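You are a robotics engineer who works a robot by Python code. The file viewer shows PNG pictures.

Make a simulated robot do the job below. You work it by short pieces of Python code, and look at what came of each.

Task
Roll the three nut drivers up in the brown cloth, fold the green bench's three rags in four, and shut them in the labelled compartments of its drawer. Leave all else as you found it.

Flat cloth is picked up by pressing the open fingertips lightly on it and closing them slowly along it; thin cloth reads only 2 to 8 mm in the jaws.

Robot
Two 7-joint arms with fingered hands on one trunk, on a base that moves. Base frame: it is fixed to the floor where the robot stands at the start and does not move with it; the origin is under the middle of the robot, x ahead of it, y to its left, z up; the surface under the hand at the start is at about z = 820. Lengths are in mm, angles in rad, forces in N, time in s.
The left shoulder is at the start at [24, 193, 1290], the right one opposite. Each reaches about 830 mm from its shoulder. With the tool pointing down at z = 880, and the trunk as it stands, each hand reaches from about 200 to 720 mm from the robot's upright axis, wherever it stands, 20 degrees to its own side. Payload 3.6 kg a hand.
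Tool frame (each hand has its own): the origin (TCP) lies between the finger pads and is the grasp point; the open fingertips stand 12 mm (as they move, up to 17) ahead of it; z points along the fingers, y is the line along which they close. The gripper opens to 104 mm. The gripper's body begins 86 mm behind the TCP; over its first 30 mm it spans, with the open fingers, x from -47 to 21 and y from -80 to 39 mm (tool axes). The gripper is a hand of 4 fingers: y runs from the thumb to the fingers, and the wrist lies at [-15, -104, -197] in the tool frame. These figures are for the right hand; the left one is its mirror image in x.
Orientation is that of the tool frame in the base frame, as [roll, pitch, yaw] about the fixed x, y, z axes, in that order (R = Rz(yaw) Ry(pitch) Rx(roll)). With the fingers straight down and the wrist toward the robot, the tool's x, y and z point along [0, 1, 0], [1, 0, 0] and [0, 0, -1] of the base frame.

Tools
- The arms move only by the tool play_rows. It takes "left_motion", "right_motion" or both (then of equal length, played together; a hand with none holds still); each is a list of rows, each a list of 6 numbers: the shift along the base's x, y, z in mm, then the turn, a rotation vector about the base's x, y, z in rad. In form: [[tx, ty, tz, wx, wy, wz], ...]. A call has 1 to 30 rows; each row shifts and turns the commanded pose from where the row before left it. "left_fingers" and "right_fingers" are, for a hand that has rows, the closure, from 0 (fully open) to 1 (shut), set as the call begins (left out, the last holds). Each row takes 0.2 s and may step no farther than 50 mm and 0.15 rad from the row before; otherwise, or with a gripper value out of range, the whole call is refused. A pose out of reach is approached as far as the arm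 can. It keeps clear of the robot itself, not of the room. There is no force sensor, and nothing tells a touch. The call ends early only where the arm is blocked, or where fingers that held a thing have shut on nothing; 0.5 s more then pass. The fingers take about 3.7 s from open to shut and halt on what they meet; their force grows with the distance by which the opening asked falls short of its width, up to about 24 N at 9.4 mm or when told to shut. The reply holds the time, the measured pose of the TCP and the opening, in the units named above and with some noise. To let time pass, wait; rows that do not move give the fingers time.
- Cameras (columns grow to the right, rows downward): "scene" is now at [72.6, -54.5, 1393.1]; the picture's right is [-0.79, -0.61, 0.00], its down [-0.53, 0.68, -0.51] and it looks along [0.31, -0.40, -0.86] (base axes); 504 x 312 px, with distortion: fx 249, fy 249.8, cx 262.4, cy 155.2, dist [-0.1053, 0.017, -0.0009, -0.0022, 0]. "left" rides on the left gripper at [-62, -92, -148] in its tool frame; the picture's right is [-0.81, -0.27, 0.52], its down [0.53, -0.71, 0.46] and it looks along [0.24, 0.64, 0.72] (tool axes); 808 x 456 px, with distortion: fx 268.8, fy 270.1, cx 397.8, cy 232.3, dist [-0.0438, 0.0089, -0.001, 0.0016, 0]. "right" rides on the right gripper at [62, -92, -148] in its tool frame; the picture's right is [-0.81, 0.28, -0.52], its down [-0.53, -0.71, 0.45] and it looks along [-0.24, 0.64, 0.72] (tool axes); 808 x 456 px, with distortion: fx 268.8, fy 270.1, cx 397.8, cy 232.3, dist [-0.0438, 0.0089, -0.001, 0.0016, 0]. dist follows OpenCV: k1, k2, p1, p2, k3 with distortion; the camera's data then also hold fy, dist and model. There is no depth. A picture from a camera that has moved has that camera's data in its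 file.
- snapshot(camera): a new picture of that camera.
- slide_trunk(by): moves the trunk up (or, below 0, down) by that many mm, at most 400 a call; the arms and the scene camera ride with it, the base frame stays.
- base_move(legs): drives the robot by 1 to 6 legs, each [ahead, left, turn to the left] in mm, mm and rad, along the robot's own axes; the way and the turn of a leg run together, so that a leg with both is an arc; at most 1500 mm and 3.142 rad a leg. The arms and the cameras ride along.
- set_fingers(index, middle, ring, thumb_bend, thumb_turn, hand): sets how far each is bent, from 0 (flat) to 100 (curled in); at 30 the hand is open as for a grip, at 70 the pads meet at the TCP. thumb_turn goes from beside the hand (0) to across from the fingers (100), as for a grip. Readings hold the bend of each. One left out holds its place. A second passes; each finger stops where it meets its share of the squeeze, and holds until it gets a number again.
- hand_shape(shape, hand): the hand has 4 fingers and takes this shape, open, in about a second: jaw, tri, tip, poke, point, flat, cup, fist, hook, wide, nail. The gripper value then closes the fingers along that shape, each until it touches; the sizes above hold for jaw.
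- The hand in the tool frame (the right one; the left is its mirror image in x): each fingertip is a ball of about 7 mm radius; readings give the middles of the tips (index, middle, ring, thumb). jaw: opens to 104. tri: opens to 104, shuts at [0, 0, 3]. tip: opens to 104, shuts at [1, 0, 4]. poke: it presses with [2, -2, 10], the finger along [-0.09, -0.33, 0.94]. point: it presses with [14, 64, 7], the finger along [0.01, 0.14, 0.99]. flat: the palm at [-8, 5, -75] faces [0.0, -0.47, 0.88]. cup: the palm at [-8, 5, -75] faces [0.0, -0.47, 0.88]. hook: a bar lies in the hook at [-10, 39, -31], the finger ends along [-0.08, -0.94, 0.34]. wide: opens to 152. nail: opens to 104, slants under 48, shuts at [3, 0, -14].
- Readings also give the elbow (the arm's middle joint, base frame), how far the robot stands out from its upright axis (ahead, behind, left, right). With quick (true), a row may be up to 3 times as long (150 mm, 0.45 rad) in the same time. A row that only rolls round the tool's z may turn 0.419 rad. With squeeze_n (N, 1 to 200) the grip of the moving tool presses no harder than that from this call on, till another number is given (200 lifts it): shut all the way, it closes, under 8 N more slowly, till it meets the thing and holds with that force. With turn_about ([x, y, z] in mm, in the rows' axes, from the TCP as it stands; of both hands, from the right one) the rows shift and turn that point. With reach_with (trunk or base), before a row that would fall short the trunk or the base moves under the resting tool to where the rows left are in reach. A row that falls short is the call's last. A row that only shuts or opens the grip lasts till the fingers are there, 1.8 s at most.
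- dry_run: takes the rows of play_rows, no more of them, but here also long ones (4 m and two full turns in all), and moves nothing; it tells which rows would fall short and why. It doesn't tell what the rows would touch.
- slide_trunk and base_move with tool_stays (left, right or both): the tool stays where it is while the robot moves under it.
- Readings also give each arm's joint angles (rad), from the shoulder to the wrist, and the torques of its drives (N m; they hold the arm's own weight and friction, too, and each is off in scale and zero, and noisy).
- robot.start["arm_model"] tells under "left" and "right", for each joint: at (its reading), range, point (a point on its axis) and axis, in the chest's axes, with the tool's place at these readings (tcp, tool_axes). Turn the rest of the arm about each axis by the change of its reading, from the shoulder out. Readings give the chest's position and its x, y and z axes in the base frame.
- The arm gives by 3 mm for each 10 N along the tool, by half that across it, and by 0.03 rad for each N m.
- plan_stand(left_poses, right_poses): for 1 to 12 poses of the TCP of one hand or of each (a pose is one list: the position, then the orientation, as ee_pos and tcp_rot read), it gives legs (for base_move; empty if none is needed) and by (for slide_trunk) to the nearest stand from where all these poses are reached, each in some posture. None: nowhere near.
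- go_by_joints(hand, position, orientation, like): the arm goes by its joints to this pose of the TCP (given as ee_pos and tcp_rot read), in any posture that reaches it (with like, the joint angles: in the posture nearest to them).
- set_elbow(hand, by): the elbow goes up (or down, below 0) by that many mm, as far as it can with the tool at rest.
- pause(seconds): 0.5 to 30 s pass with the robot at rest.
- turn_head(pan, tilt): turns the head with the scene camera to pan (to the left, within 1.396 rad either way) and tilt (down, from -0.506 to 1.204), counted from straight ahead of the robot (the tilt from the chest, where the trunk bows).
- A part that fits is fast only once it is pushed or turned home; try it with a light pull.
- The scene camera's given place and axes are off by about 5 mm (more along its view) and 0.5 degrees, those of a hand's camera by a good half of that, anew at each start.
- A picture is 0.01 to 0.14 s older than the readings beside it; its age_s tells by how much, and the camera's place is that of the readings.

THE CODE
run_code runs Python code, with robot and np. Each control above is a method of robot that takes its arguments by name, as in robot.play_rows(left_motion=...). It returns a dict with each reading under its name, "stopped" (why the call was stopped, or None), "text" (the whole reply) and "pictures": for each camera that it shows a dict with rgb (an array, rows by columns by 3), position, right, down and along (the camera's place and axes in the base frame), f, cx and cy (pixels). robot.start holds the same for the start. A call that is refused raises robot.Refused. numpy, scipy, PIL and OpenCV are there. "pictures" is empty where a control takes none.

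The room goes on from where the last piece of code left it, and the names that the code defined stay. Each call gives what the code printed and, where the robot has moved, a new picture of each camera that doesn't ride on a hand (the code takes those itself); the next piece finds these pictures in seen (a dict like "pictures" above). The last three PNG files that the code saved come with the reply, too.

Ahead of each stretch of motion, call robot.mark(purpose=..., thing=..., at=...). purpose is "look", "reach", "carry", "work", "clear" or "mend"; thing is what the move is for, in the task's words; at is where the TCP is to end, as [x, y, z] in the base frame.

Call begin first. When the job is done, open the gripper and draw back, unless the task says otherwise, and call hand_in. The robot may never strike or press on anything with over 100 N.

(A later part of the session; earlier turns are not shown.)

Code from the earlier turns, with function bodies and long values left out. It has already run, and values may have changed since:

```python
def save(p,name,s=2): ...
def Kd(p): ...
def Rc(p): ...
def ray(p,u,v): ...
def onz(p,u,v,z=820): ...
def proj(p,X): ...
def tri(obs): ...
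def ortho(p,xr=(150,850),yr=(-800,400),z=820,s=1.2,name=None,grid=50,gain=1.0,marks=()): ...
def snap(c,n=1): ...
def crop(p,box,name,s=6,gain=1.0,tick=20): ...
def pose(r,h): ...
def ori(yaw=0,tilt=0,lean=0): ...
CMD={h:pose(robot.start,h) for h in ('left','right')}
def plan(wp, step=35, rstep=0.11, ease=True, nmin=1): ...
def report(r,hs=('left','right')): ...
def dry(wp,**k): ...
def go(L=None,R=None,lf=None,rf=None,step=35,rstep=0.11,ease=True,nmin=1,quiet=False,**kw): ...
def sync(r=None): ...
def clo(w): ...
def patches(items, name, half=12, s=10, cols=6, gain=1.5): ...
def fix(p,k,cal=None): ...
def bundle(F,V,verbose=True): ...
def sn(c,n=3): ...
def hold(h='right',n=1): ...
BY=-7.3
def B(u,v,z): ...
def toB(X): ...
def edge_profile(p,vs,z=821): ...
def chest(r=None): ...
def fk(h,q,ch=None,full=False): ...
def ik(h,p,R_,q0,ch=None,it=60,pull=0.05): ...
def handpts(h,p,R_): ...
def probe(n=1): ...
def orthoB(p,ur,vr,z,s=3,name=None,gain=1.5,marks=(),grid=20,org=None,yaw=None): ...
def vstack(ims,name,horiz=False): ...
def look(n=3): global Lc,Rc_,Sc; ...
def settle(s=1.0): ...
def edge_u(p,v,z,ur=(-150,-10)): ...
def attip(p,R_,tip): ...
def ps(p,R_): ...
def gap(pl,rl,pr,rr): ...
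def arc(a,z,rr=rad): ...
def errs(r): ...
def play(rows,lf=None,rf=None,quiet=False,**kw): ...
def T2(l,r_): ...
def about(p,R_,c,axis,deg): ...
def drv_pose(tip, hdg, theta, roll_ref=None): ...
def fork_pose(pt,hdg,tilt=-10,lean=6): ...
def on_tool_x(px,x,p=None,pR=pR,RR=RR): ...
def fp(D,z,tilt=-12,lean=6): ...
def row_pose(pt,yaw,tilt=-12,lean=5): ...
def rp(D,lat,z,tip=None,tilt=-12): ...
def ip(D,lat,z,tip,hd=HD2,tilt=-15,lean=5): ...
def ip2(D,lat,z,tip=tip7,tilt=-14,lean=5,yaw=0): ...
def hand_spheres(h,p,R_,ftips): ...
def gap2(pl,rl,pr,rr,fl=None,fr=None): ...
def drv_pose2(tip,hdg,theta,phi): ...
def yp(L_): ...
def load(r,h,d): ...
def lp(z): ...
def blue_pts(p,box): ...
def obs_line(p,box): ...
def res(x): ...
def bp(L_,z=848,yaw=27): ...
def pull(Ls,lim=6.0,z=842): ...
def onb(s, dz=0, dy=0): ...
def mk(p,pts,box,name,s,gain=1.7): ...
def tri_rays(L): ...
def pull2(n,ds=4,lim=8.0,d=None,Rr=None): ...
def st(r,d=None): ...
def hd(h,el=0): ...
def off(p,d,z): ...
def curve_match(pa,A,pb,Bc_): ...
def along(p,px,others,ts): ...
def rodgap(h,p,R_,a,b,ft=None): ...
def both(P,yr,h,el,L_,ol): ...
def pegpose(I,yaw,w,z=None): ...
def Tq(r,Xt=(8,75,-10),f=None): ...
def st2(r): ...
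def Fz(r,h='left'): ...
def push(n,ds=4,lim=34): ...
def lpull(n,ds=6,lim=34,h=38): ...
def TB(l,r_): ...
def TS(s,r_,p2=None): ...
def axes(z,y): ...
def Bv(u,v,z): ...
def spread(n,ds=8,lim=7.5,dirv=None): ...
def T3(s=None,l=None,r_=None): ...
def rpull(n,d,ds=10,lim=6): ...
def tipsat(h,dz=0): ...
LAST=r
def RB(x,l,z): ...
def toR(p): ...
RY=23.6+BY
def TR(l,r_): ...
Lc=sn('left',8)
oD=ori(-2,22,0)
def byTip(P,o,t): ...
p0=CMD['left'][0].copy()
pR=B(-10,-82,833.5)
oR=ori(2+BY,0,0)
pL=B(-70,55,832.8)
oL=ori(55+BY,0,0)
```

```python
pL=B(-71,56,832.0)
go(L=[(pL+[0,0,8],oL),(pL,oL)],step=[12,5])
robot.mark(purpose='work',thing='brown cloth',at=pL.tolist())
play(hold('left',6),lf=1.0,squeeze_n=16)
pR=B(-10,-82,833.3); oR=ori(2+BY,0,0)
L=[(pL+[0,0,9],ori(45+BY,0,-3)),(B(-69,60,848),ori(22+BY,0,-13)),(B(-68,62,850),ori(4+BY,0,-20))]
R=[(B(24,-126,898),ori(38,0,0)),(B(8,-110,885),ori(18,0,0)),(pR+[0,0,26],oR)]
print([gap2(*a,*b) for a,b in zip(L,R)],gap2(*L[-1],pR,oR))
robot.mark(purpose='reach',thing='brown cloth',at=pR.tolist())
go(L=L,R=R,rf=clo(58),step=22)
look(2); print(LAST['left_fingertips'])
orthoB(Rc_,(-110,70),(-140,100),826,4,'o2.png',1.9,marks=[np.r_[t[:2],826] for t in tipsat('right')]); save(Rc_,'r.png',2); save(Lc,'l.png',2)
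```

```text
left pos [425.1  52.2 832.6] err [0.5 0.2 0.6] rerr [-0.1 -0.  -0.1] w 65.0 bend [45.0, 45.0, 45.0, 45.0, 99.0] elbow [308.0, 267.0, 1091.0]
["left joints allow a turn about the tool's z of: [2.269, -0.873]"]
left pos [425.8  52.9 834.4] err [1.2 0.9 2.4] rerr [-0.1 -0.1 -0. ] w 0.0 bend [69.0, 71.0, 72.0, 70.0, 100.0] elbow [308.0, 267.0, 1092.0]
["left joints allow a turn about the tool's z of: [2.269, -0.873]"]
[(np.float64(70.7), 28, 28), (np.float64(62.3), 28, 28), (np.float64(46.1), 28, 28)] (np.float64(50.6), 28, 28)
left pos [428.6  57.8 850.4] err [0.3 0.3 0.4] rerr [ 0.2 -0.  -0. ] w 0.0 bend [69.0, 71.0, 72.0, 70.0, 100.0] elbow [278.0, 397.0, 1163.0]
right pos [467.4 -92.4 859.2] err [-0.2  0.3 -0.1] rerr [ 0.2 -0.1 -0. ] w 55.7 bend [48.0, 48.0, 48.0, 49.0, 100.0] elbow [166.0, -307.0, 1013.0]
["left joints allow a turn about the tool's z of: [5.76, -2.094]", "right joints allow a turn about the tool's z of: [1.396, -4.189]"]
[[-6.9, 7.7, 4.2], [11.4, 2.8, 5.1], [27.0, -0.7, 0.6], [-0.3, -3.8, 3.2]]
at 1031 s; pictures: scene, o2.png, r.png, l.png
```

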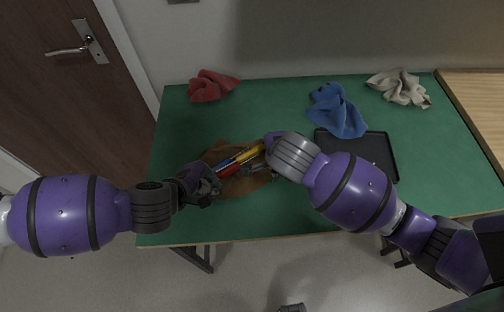

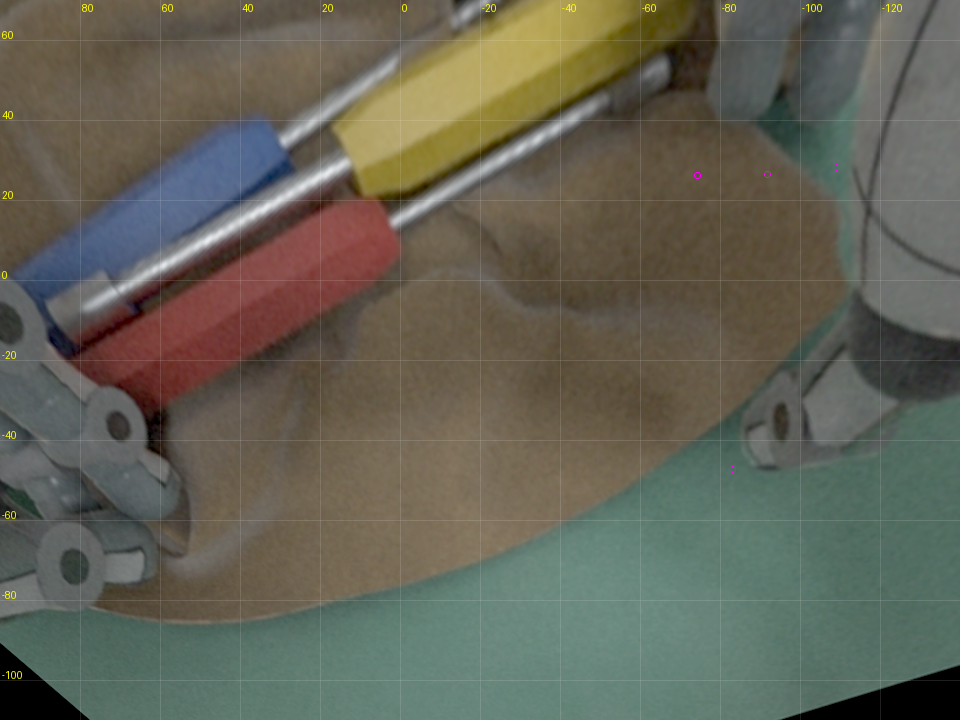

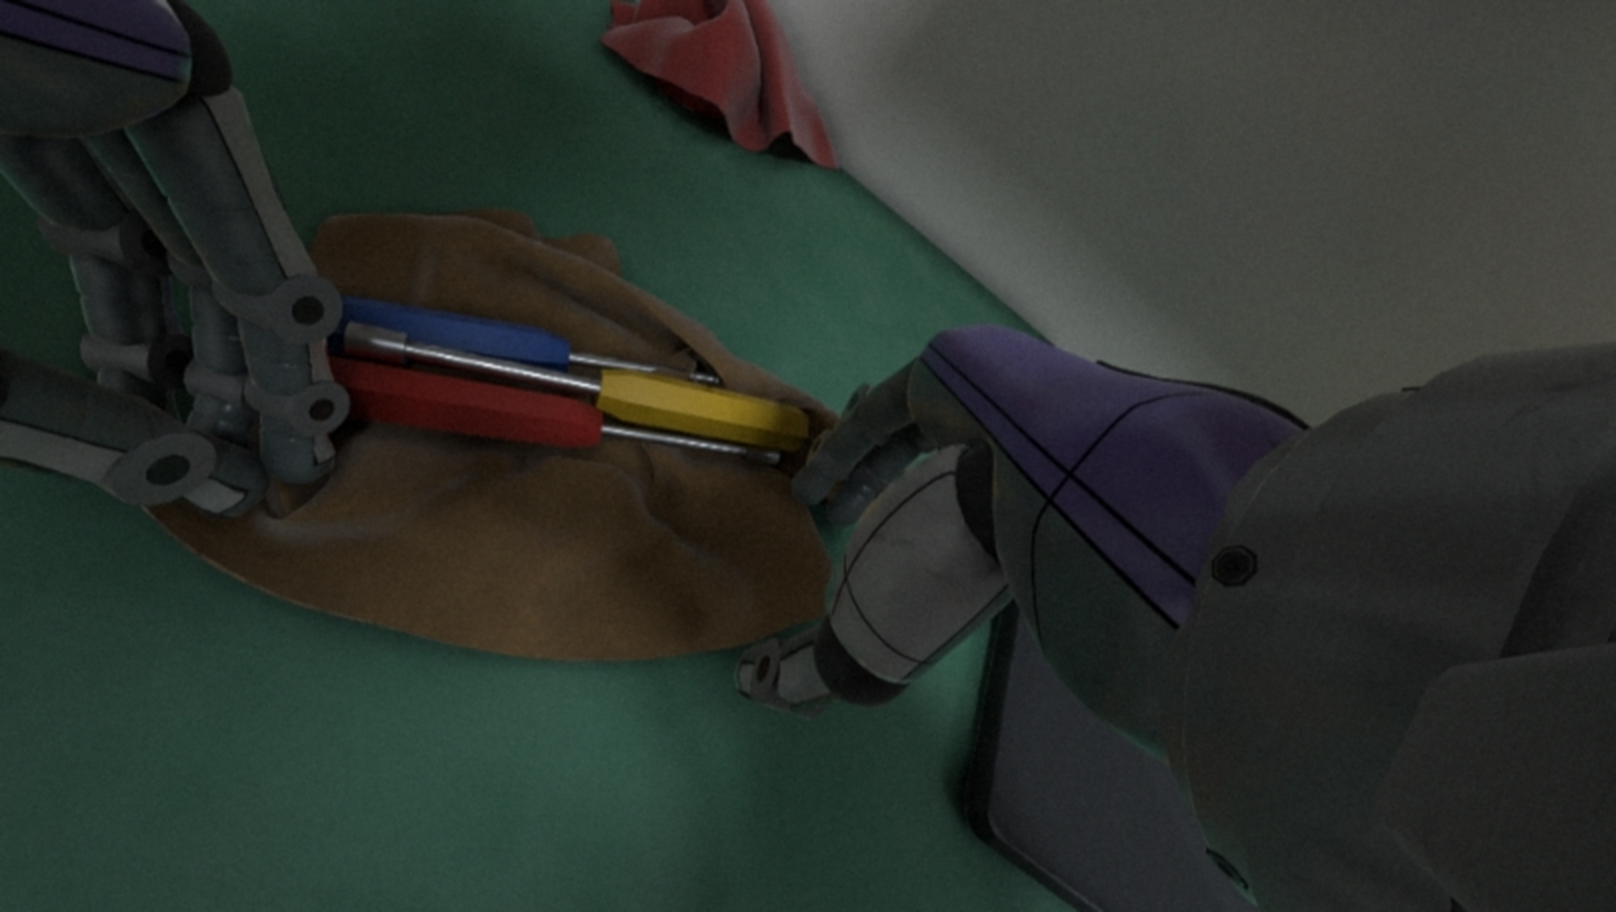

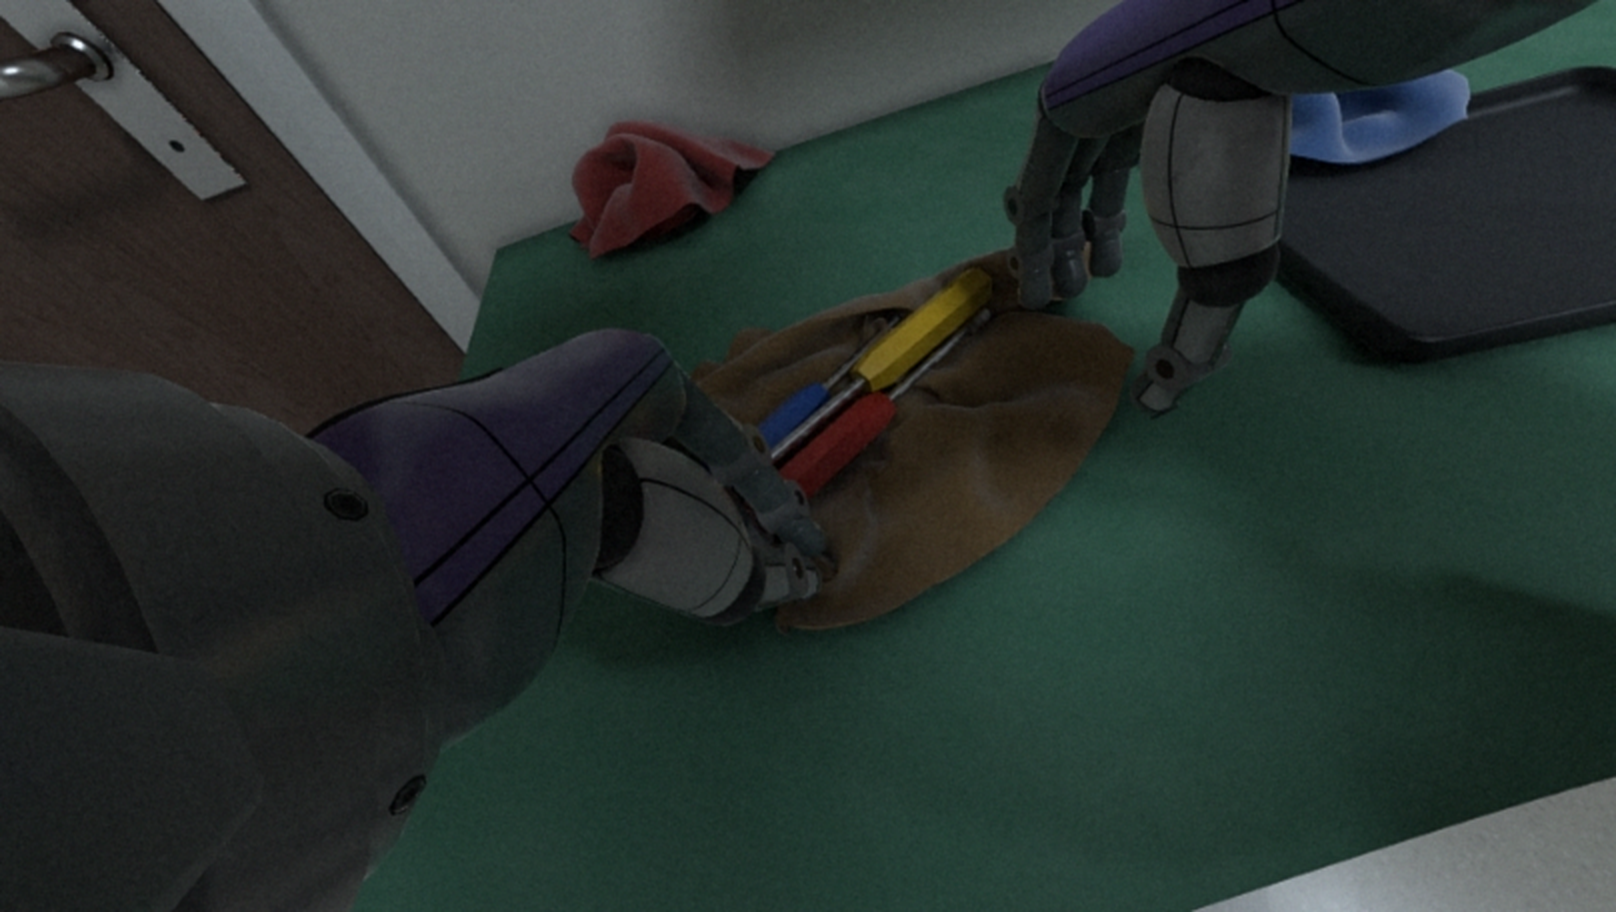

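```python
pR=B(-9,-84,832.3); oR=ori(2+BY,-6,0)
go(R=[(pR+[0,0,9],oR),(pR,oR)],step=[12,5])
robot.mark(purpose='work',thing='brown cloth',at=pR.tolist())
play(hold('right',6),rf=1.0,squeeze_n=16)
go(R=[(pR+[0,0,12],ori(14+BY,-6,6))],step=8)
look(2); print(LAST['right_fingertips'])
save(Rc_,'r.png',2); save(Lc,'l.png',2)
```

```text
right pos [469.  -94.1 836.1] err [0.7 0.7 3.8] rerr [ 0.2 -0.   0.1] w 56.6 bend [47.0, 48.0, 48.0, 49.0, 100.0] elbow [149.0, -312.0, 1010.0]
["right joints allow a turn about the tool's z of: [1.745, -4.363]"]
right pos [468.8 -94.5 832.4] err [0.5 0.3 0.1] rerr [ 0.1 -0.1  0.1] w 0.0 bend [72.0, 74.0, 72.0, 63.0, 100.0] elbow [148.0, -312.0, 1010.0]
["right joints allow a turn about the tool's z of: [1.92, -4.363]"]
right pos [468.8 -95.  843.9] err [ 0.5 -0.2 -0.4] rerr [-0. -0.  0.] w 0.0 bend [72.0, 73.0, 72.0, 63.0, 100.0] elbow [150.0, -354.0, 1032.0]
["right joints allow a turn about the tool's z of: [1.92, -4.014]"]
[[5.0, -4.2, 1.8], [-11.2, -5.5, 1.4], [-27.9, -1.4, 0.2], [-1.8, -12.4, 0.8]]
at 1037 s; pictures: scene, r.png, l.png
```

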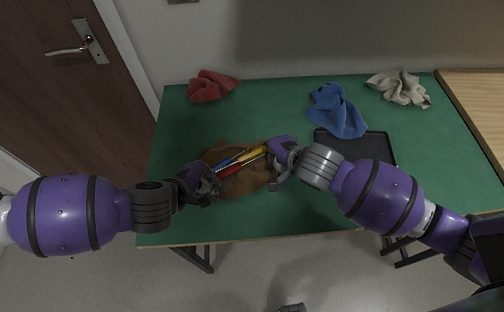

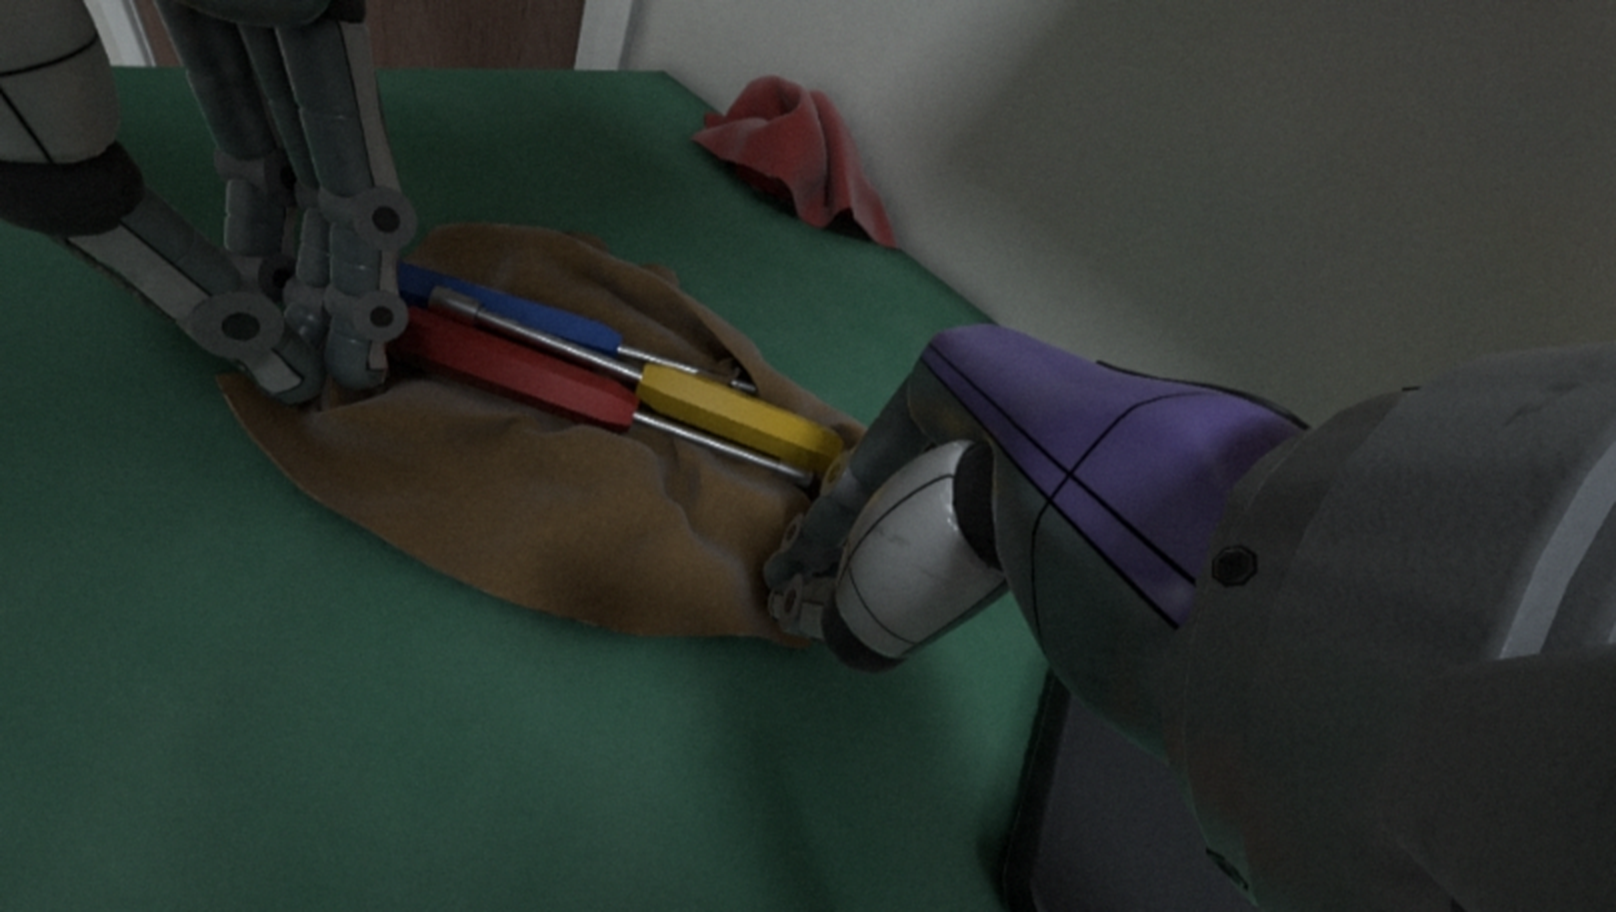

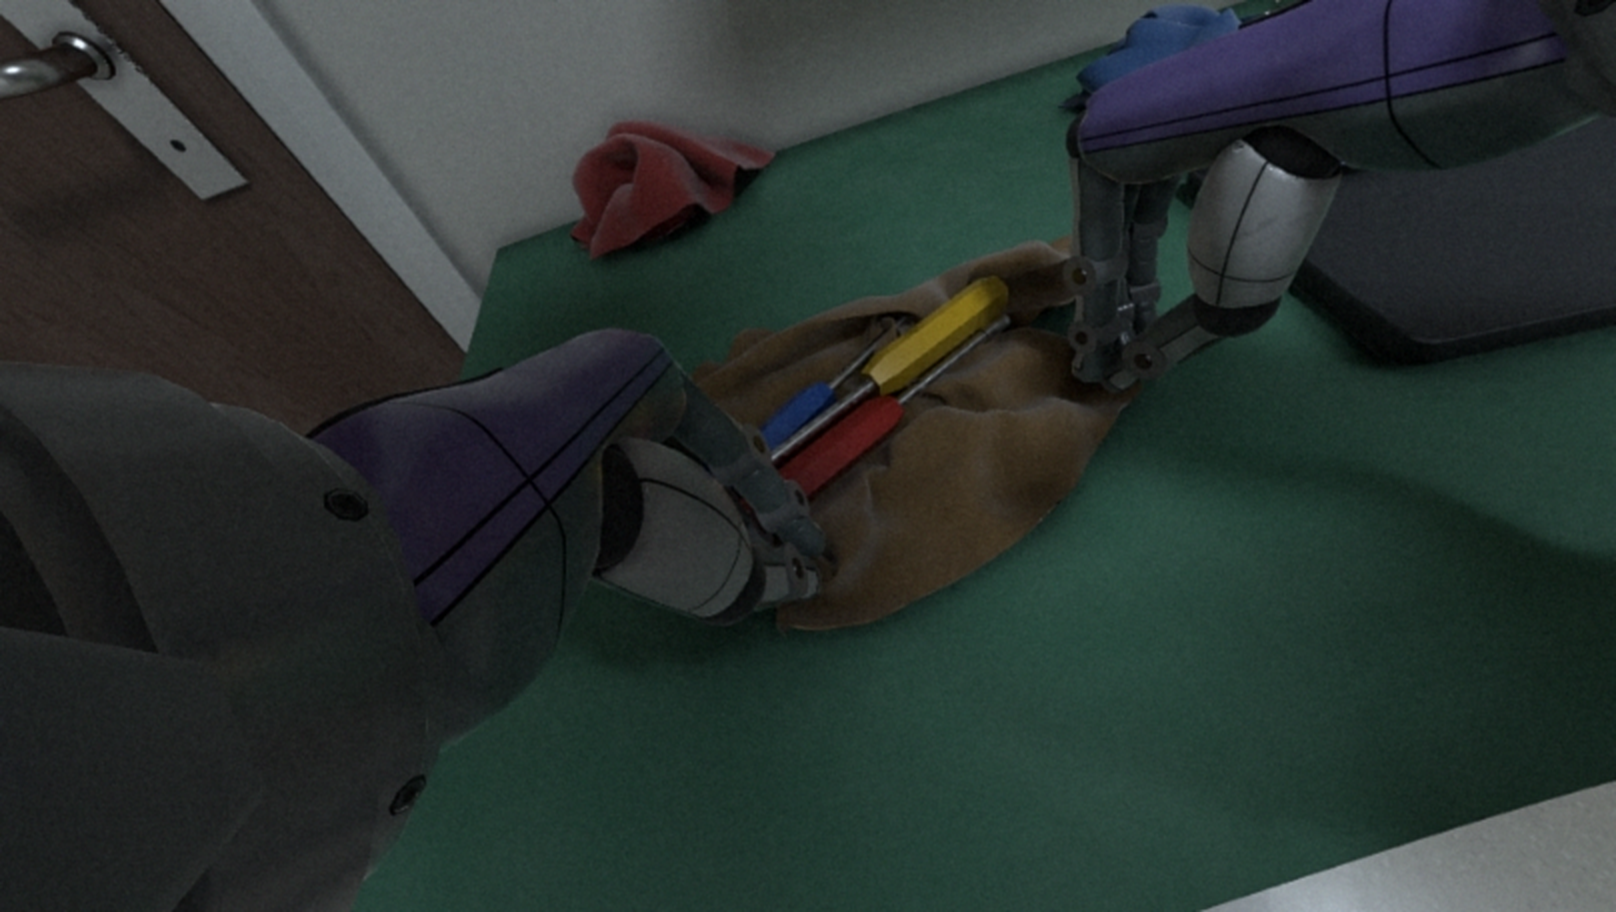

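```python
print(toR(CMD['right'][0]),toR(CMD['left'][0]))
go(R=[(CMD['right'][0]+Bv(6,0,18),ori(24+BY,-2,12))],step=8)
look(3); print(LAST['right_fingertips'])
crop(Rc_,(240,180,480,400),'r.png',5,2); crop(Lc,(420,80,660,300),'l.png',5,2)
```

```text
[174.8029066  -89.46476314 844.3       ] [ 17.39335517 -85.07920543 850.        ]
right pos [474.7 -96.  861.6] err [ 0.4 -0.5 -0.7] rerr [ 0.3 -0.1 -0.1] w 0.8 bend [71.0, 71.0, 71.0, 66.0, 100.0] elbow [175.0, -382.0, 1061.0]
["right joints allow a turn about the tool's z of: [1.571, -3.491]"]
[[5.7, 3.0, 3.9], [-10.6, 3.1, 4.2], [-27.8, 3.2, -0.1], [-0.6, -13.8, 2.9]]
at 1038 s; pictures: scene, r.png, l.png
```

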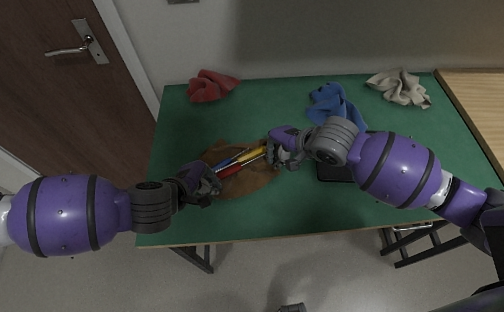

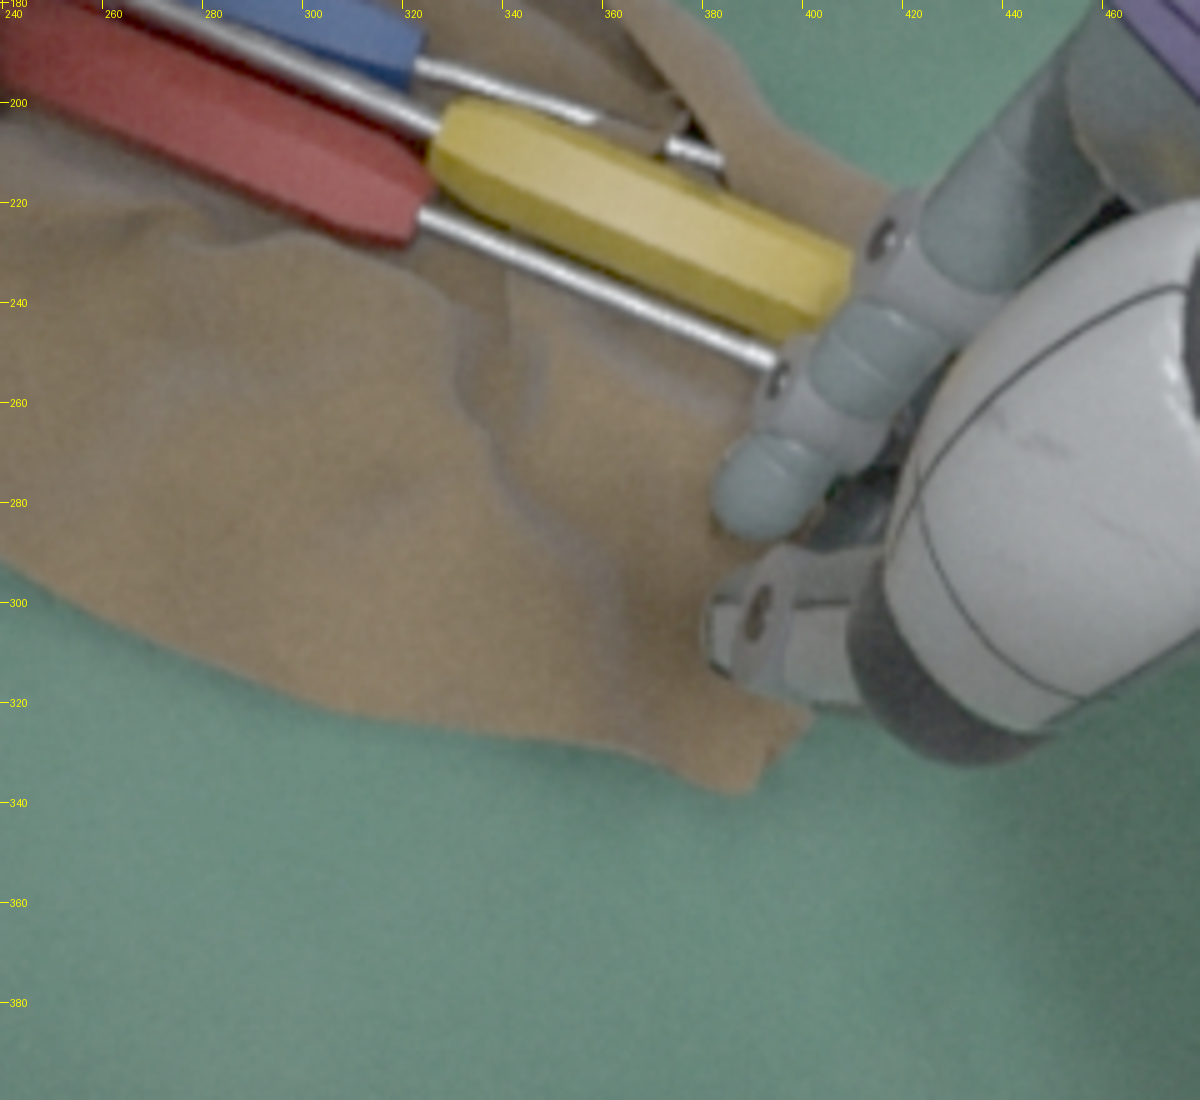

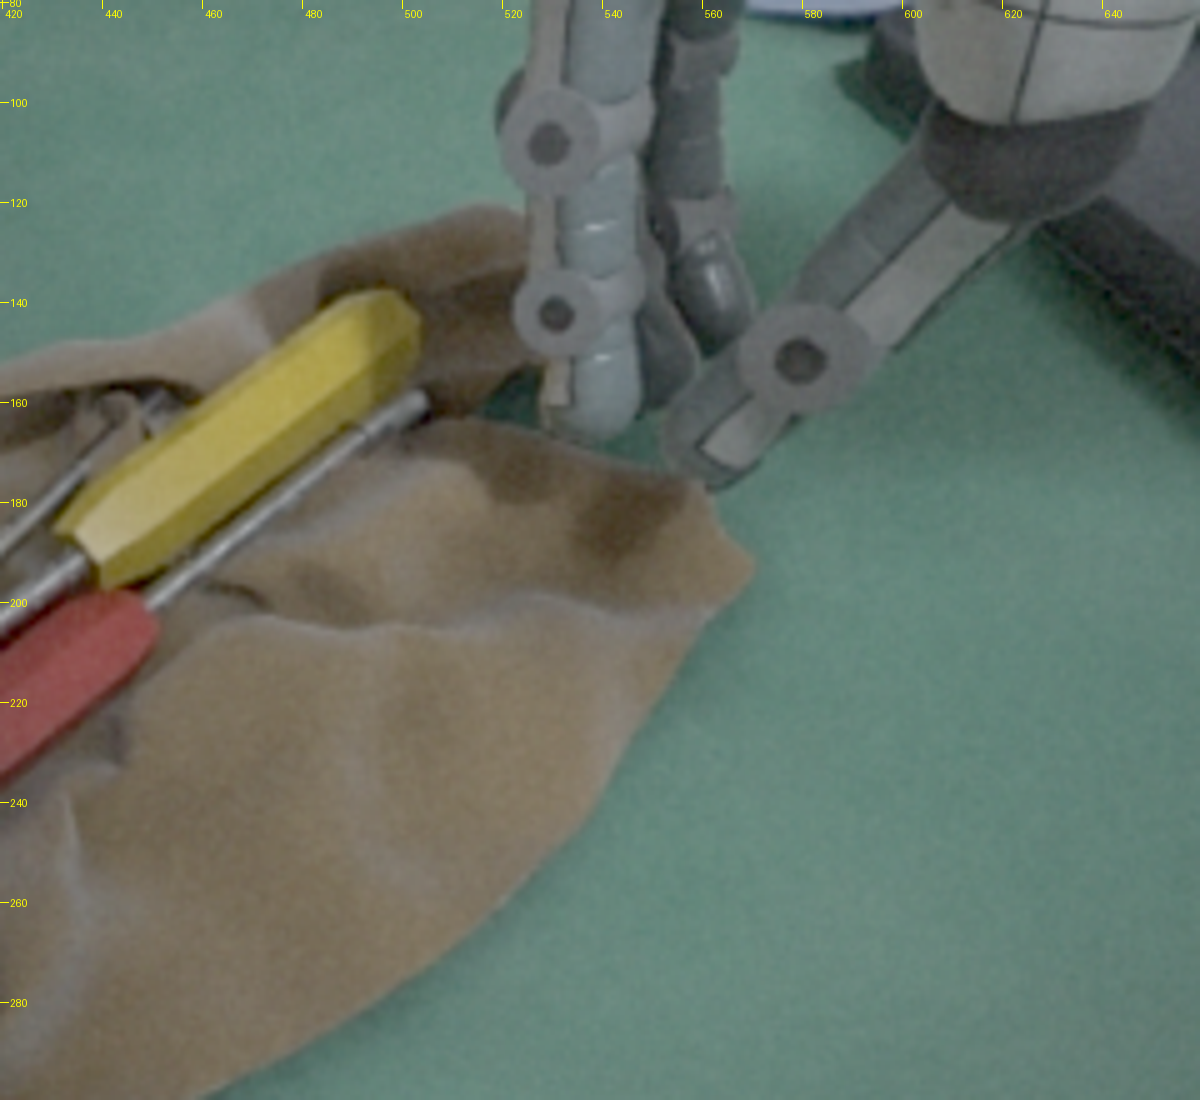

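```python
print('red sh',TR((450,200),(323,222)),'blue sh',TR((415,194),(322,193.5)),'yel sh',TR((436,190),(327,205)))
for nm,px,z in (('red tip',(504,160),845),('yel butt',(497,144),853)): print(nm,toR(onz(Lc,*px,z)).round(1))
crop(Rc_,(60,100,460,400),'r.png',3,2)
orthoB(Rc_,(-110,120),(-140,140),835,4,'o2.png',1.9,marks=[RB(x,l,835) for x in (0,100,200) for l in (0,-50,-100)])
```

```text
red sh (array([104.9, -46.1, 837.8]), array([0.3, 0.3])) blue sh (array([ 89.1, -15.4, 836.1]), array([0.7, 0.7])) yel sh (array([101.1, -32.6, 844. ]), array([0.4, 0.4]))
red tip [168.2 -50.4 845. ]
yel butt [173.9 -36.6 853. ]
at 1038 s; pictures: r.png, o2.png
```

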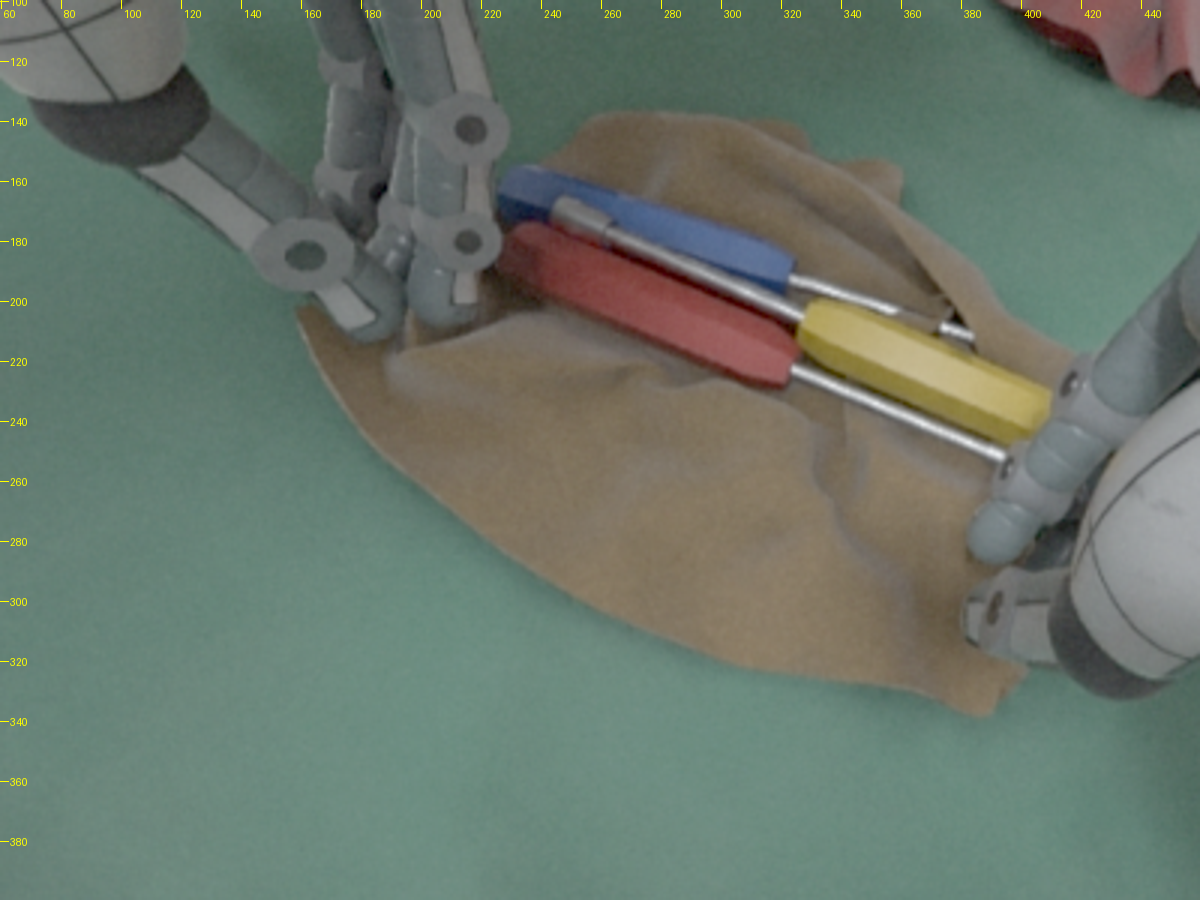

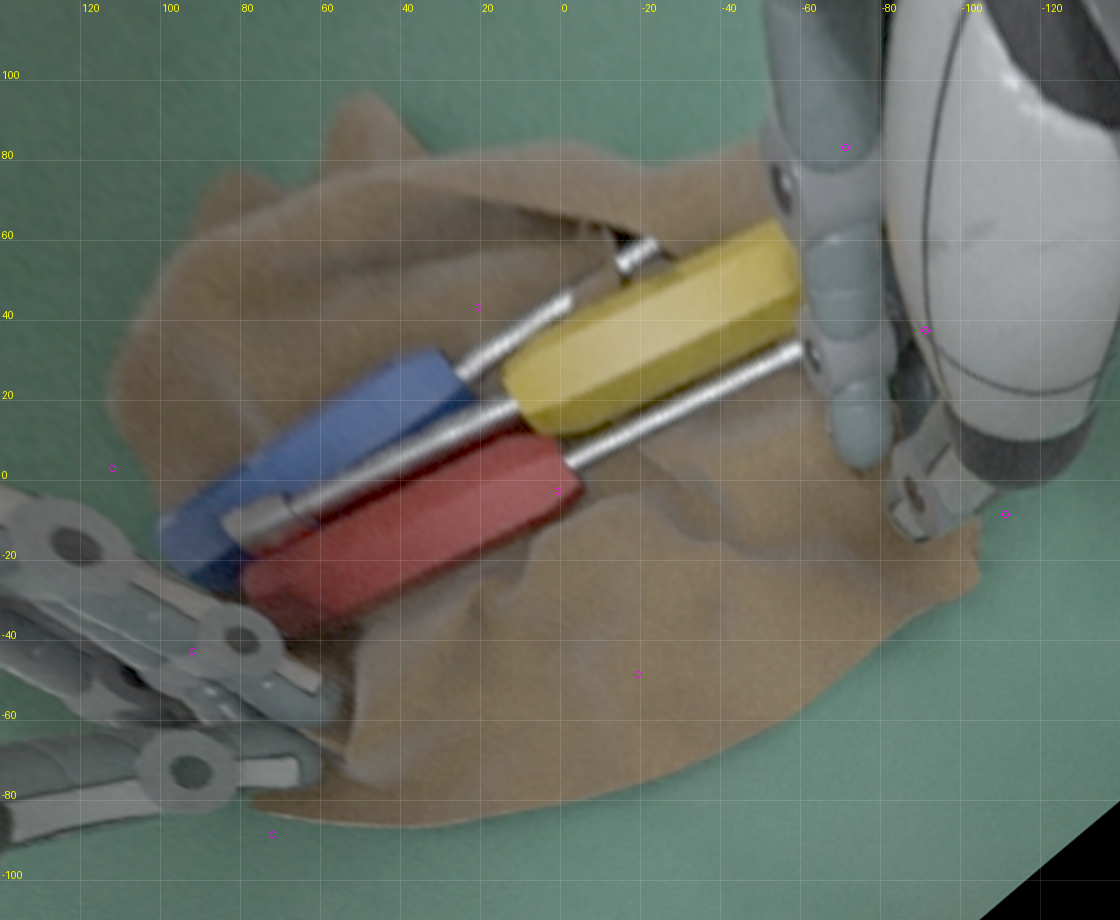

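```python
robot.mark(purpose='work',thing='brown cloth',at=RB(12,-60,872).tolist())
L=[(RB(15,-76,862),ori(6+BY,4,-20)),(RB(11,-61,873),ori(8+BY,10,-22))]
R=[(RB(168,-100,874),ori(28+BY,-4,12)),(RB(150,-108,880),ori(30+BY,-8,12))]
print([gap2(*a,*b) for a,b in zip(L,R)])
go(L=L,R=R,rf=clo(50),step=8)
look(3); print(LAST['left_fingertips'])
crop(Rc_,(100,120,500,400),'r.png',3,2); crop(Lc,(340,80,740,360),'l.png',3,2)
```

```text
[(np.float64(112.3), 28, 28), (np.float64(118.3), 0, 1)]
left pos [450.4  70.9 873.2] err [0.8 0.5 0.2] rerr [-0.1 -0.2 -0.2] w 0.0 bend [69.0, 71.0, 72.0, 70.0, 100.0] elbow [290.0, 402.0, 1196.0]
right pos [443.4 -76.6 879.1] err [-0.1 -0.4 -0.9] rerr [ 0.   0.1 -0. ] w 49.0 bend [51.0, 51.0, 51.0, 51.0, 100.0] elbow [153.0, -395.0, 1063.0]
["left joints allow a turn about the tool's z of: [6.283, -2.094]", "right joints allow a turn about the tool's z of: [1.745, -0.524]"]
[[-6.9, 7.7, 4.2], [11.4, 2.8, 5.1], [27.0, -0.7, 0.6], [-0.3, -3.8, 3.2]]
at 1041 s; pictures: scene, r.png, l.png
```

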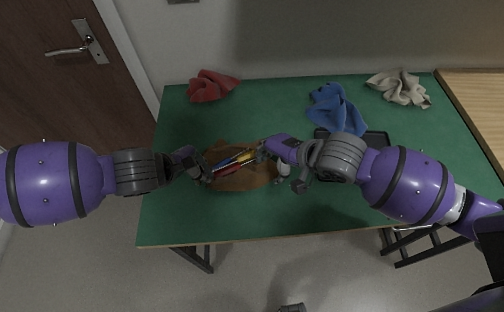

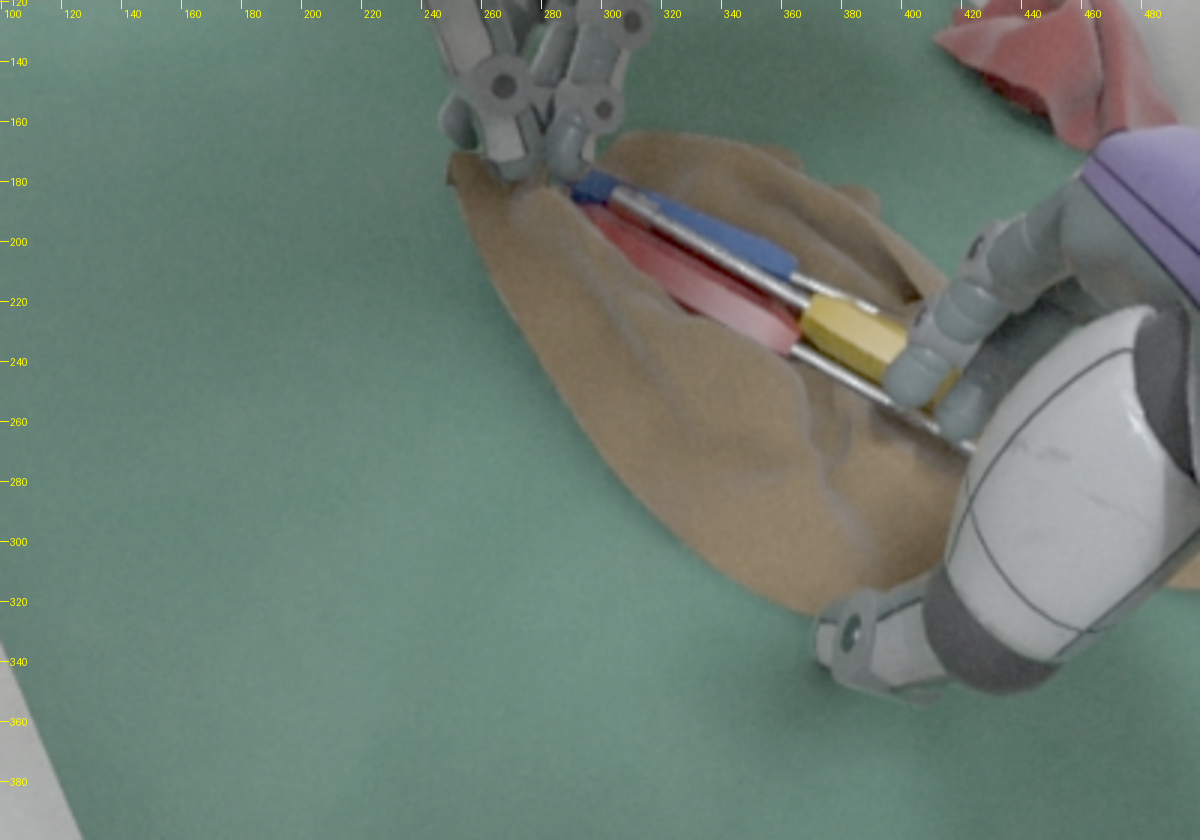

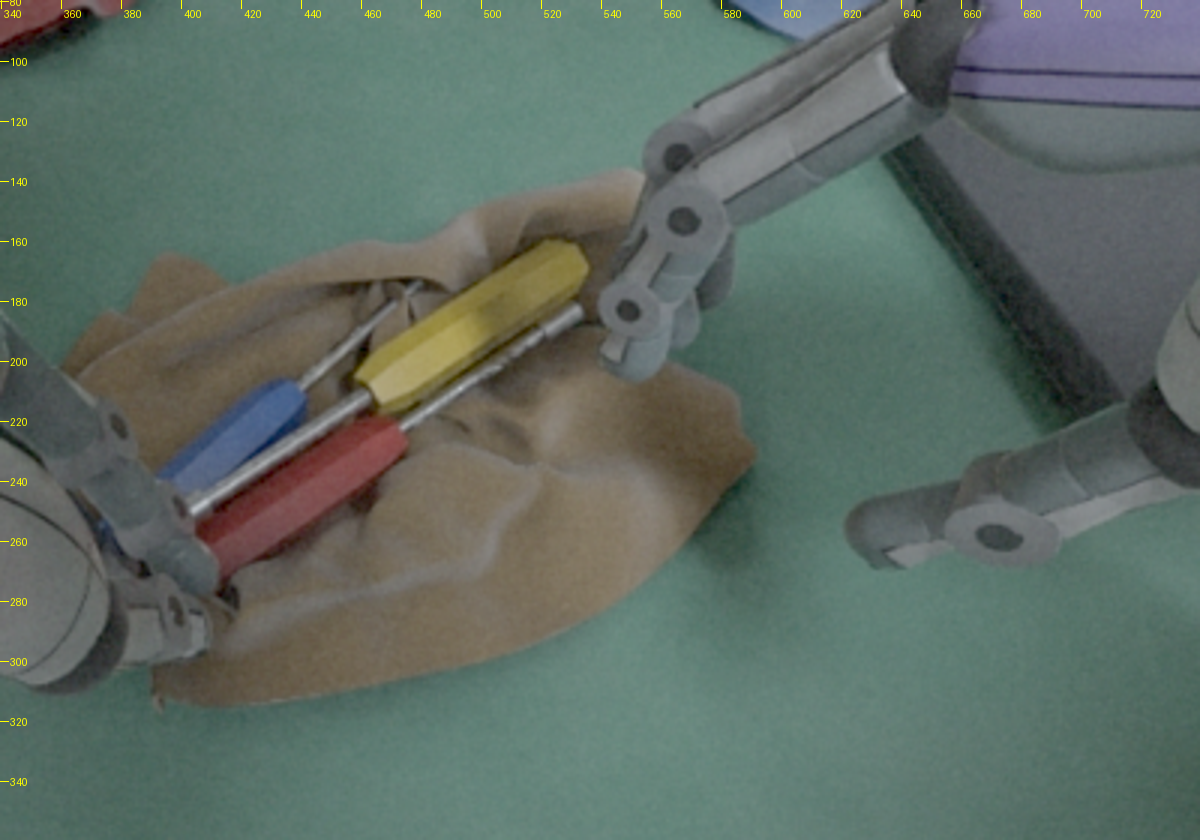

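```python
def curve3(p,A,q,Bc,fmt=toR):
    Bc=np.array(Bc,float); s=np.r_[0,np.cumsum(np.linalg.norm(np.diff(Bc,axis=0),axis=1))]; t=np.arange(0,s[-1],1.0)
    Bi=np.c_[np.interp(t,s,Bc[:,0]),np.interp(t,s,Bc[:,1])]; out=[]
    for a in A:
        res=[tri([(p,*a),(q,*b)]) for b in Bi]; e=np.array([np.sum(r_[1]) for r_ in res])
        ks=[k for k in range(len(e)) if e[k]<2.5 and e[k]<=e[max(k-1,0)] and e[k]<=e[min(k+1,len(e)-1)]]
        print(a,[(fmt(res[k][0]).round(),Bi[k].round()) for k in ks]); out.append([res[k][0] for k in ks])
    return out
_=curve3(Lc,[(393,314),(420,314.5),(460,308),(500,299),(525,290),(545,278),(565,258),(580,242)],Rc_,[(250,172),(256,200),(275,240),(290,268),(303,288),(330,310),(350,320),(370,324.5),(400,318),(420,310)])
```

```text
(393, 314) [(array([ -0., -75., 864.]), array([250., 173.])), (array([ -0., -74., 863.]), array([250., 174.])), (array([ -0., -74., 860.]), array([251., 176.])), (array([ -0., -73., 859.]), array([251., 177.])), (array([ -0., -73., 858.]), array([251., 178.])), (array([ -0., -73., 855.]), array([252., 180.])), (array([ -0., -72., 854.]), array([252., 181.])), (array([ -0., -72., 851.]), array([252., 183.])), (array([ -0., -71., 850.]), array([253., 184.])), (array([ -0., -71., 848.]), array([253., 186.])), (array([ -0., -70., 846.]), array([253., 187.])), (array([ -0., -70., 844.]), array([254., 189.])), (array([ -0., -69., 842.]), array([254., 190.])), (array([ -0., -69., 840.]), array([254., 192.])), (array([ -0., -68., 838.]), array([254., 193.])), (array([ -0., -68., 837.]), array([255., 194.])), (array([ -0., -67., 834.]), array([255., 195.])), (array([ -0., -67., 831.]), array([255., 197.])), (array([ -0., -66., 830.]), array([256., 198.])), (array([ -0., -65., 824.]), array([257., 202.])), (array([ -0.,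 -64., 821.]), array([258., 204.])), (array([  0., -63., 818.]), array([259., 206.])), (array([  0., -61., 813.]), array([260., 208.])), (array([  0., -60., 808.]), array([261., 211.])), (array([  1., -58., 801.]), array([263., 215.])), (array([  1., -56., 794.]), array([265., 218.]))]
(420, 314.5) [(array([ 13., -89., 879.]), array([250., 173.])), (array([ 13., -89., 878.]), array([250., 174.])), (array([ 13., -89., 877.]), array([251., 175.])), (array([ 13., -89., 875.]), array([251., 177.])), (array([ 13., -88., 874.]), array([251., 178.])), (array([ 14., -88., 873.]), array([251., 179.])), (array([ 14., -88., 871.]), array([252., 181.])), (array([ 14., -88., 870.]), array([252., 182.])), (array([ 14., -87., 868.]), array([253., 184.])), (array([ 14., -87., 867.]), array([253., 185.])), (array([ 14., -87., 866.]), array([253., 186.])), (array([ 14., -86., 864.]), array([253., 188.])), (array([ 14., -86., 863.]), array([254., 189.])), (array([ 14., -86., 861.]), array([254., 191.])), (array([ 15., -86., 860.]), array([254., 192.])), (array([ 15., -85., 857.]), array([255., 194.])), (array([ 15., -85., 856.]), array([255., 194.])), (array([ 15., -85., 854.]), array([255., 196.])), (array([ 15., -84., 852.]), array([256., 198.])), (array([ 15., -84., 850.]), array([256., 199.])), (array([ 15., -84., 849.]), array([256., 200.])), (array([ 16., -83., 847.]), array([257., 202.])), (array([ 16., -83., 845.]), array([258., 204.])), (array([ 16., -82., 841.]), array([259., 207.])), (array([ 17., -81., 839.]), array([260., 208.])), (array([ 17., -80., 836.]), array([261., 210.])), (array([ 17., -80., 833.]), array([262., 212.])), (array([ 18., -79., 831.]), array([263., 214.])), (array([ 18., -79., 828.]), array([263., 216.])), (array([ 18., -78., 824.]), array([265., 218.])),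 (array([ 19., -77., 820.]), array([266., 221.])), (array([ 19., -76., 816.]), array([267., 224.])), (array([ 20., -74., 811.]), array([269., 227.])), (array([ 20., -73., 807.]), array([270., 229.]))]
(460, 308) [(array([ 48., -93., 819.]), array([280., 249.])), (array([ 49., -92., 815.]), array([281., 252.])), (array([ 50., -91., 811.]), array([283., 254.])), (array([ 52., -90., 805.]), array([284., 258.])), (array([ 53., -89., 799.]), array([286., 261.])), (array([ 54., -89., 796.]), array([287., 263.])), (array([ 55., -88., 792.]), array([289., 266.]))]
(500, 299) [(array([  90., -103.,  794.]), array([310., 294.]))]
(525, 290) [(array([ 110., -111.,  802.]), array([327., 308.]))]
(545, 278) [(array([ 130., -114.,  808.]), array([347., 318.]))]
(565, 258) [(array([ 152., -112.,  818.]), array([374., 324.]))]
(580, 242) [(array([ 162., -110.,  835.]), array([391., 320.])), (array([ 162., -110.,  835.]), array([392., 320.]))]
at 1041 s; pictures: none, as the robot has not moved
```

```python
pR=RB(124,-99,831); oR=ori(RY+90,-2.5,0)
Lw=(RB(14,-76,856),ori(6+BY,4,-20))
print(gap2(*Lw,pR,oR))
w=[(RB(140,-104,878),ori(RY+50,-5,6)),(pR+[0,0,28],oR),(pR,oR),(RB(124,-60,890),ori(RY+90,-2.5,0)),(RB(124,5,868),ori(RY+90,-2.5,-20))]
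dry({'right':w})
print(gap2(RB(11,-50,870),ori(8+BY,10,-22),*w[-1]))
```

```text
(np.float64(38.9), 1, 12)
dry 23 every row is in reach
right fingertips at the last pose, as now bent (base frame): [[532.0, 10.0, 863.0], [547.0, 15.0, 869.0], [561.0, 19.0, 878.0], [555.0, -51.0, 863.0]]
(np.float64(53.2), 1, 2)
at 1041 s; pictures: scene
```

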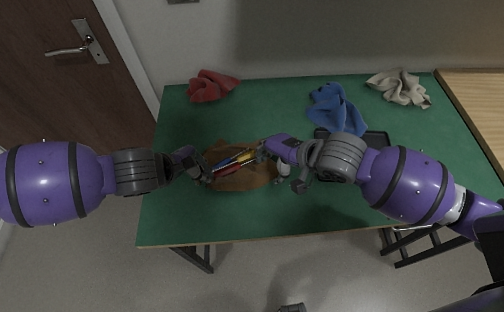

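```python
robot.mark(purpose='reach',thing='brown cloth',at=pR.tolist())
go(L=[(RB(12,-68,866),ori(7+BY,7,-21)),Lw],R=w[:2],rf=clo(64),step=20,rstep=0.13)
look(3)
orthoB(Rc_,(-110,70),(-140,100),824,4,'o2.png',1.9,marks=[np.r_[t[:2],824] for t in tipsat('right')]);orthoB(Lc,(-110,70),(-140,100),824,4,'o3.png',1.9,marks=[np.r_[t[:2],824] for t in tipsat('right')]); save(Rc_,'r.png',2)
```

```text
left pos [436.7  63.3 856.9] err [ 0.6 -0.   0.9] rerr [0.  0.  0.1] w 0.0 bend [69.0, 71.0, 72.0, 70.0, 100.0] elbow [285.0, 397.0, 1175.0]
right pos [444.7 -49.  858.9] err [-0.2 -0.3 -0.1] rerr [ 0.3 -0.   0.3] w 63.0 bend [45.0, 46.0, 45.0, 46.0, 100.0] elbow [285.0, -347.0, 1112.0]
["left joints allow a turn about the tool's z of: [5.934, -2.094]", "right joints allow a turn about the tool's z of: [2.967, -2.269]"]
at 1044 s; pictures: scene, o2.png, o3.png, r.png
```

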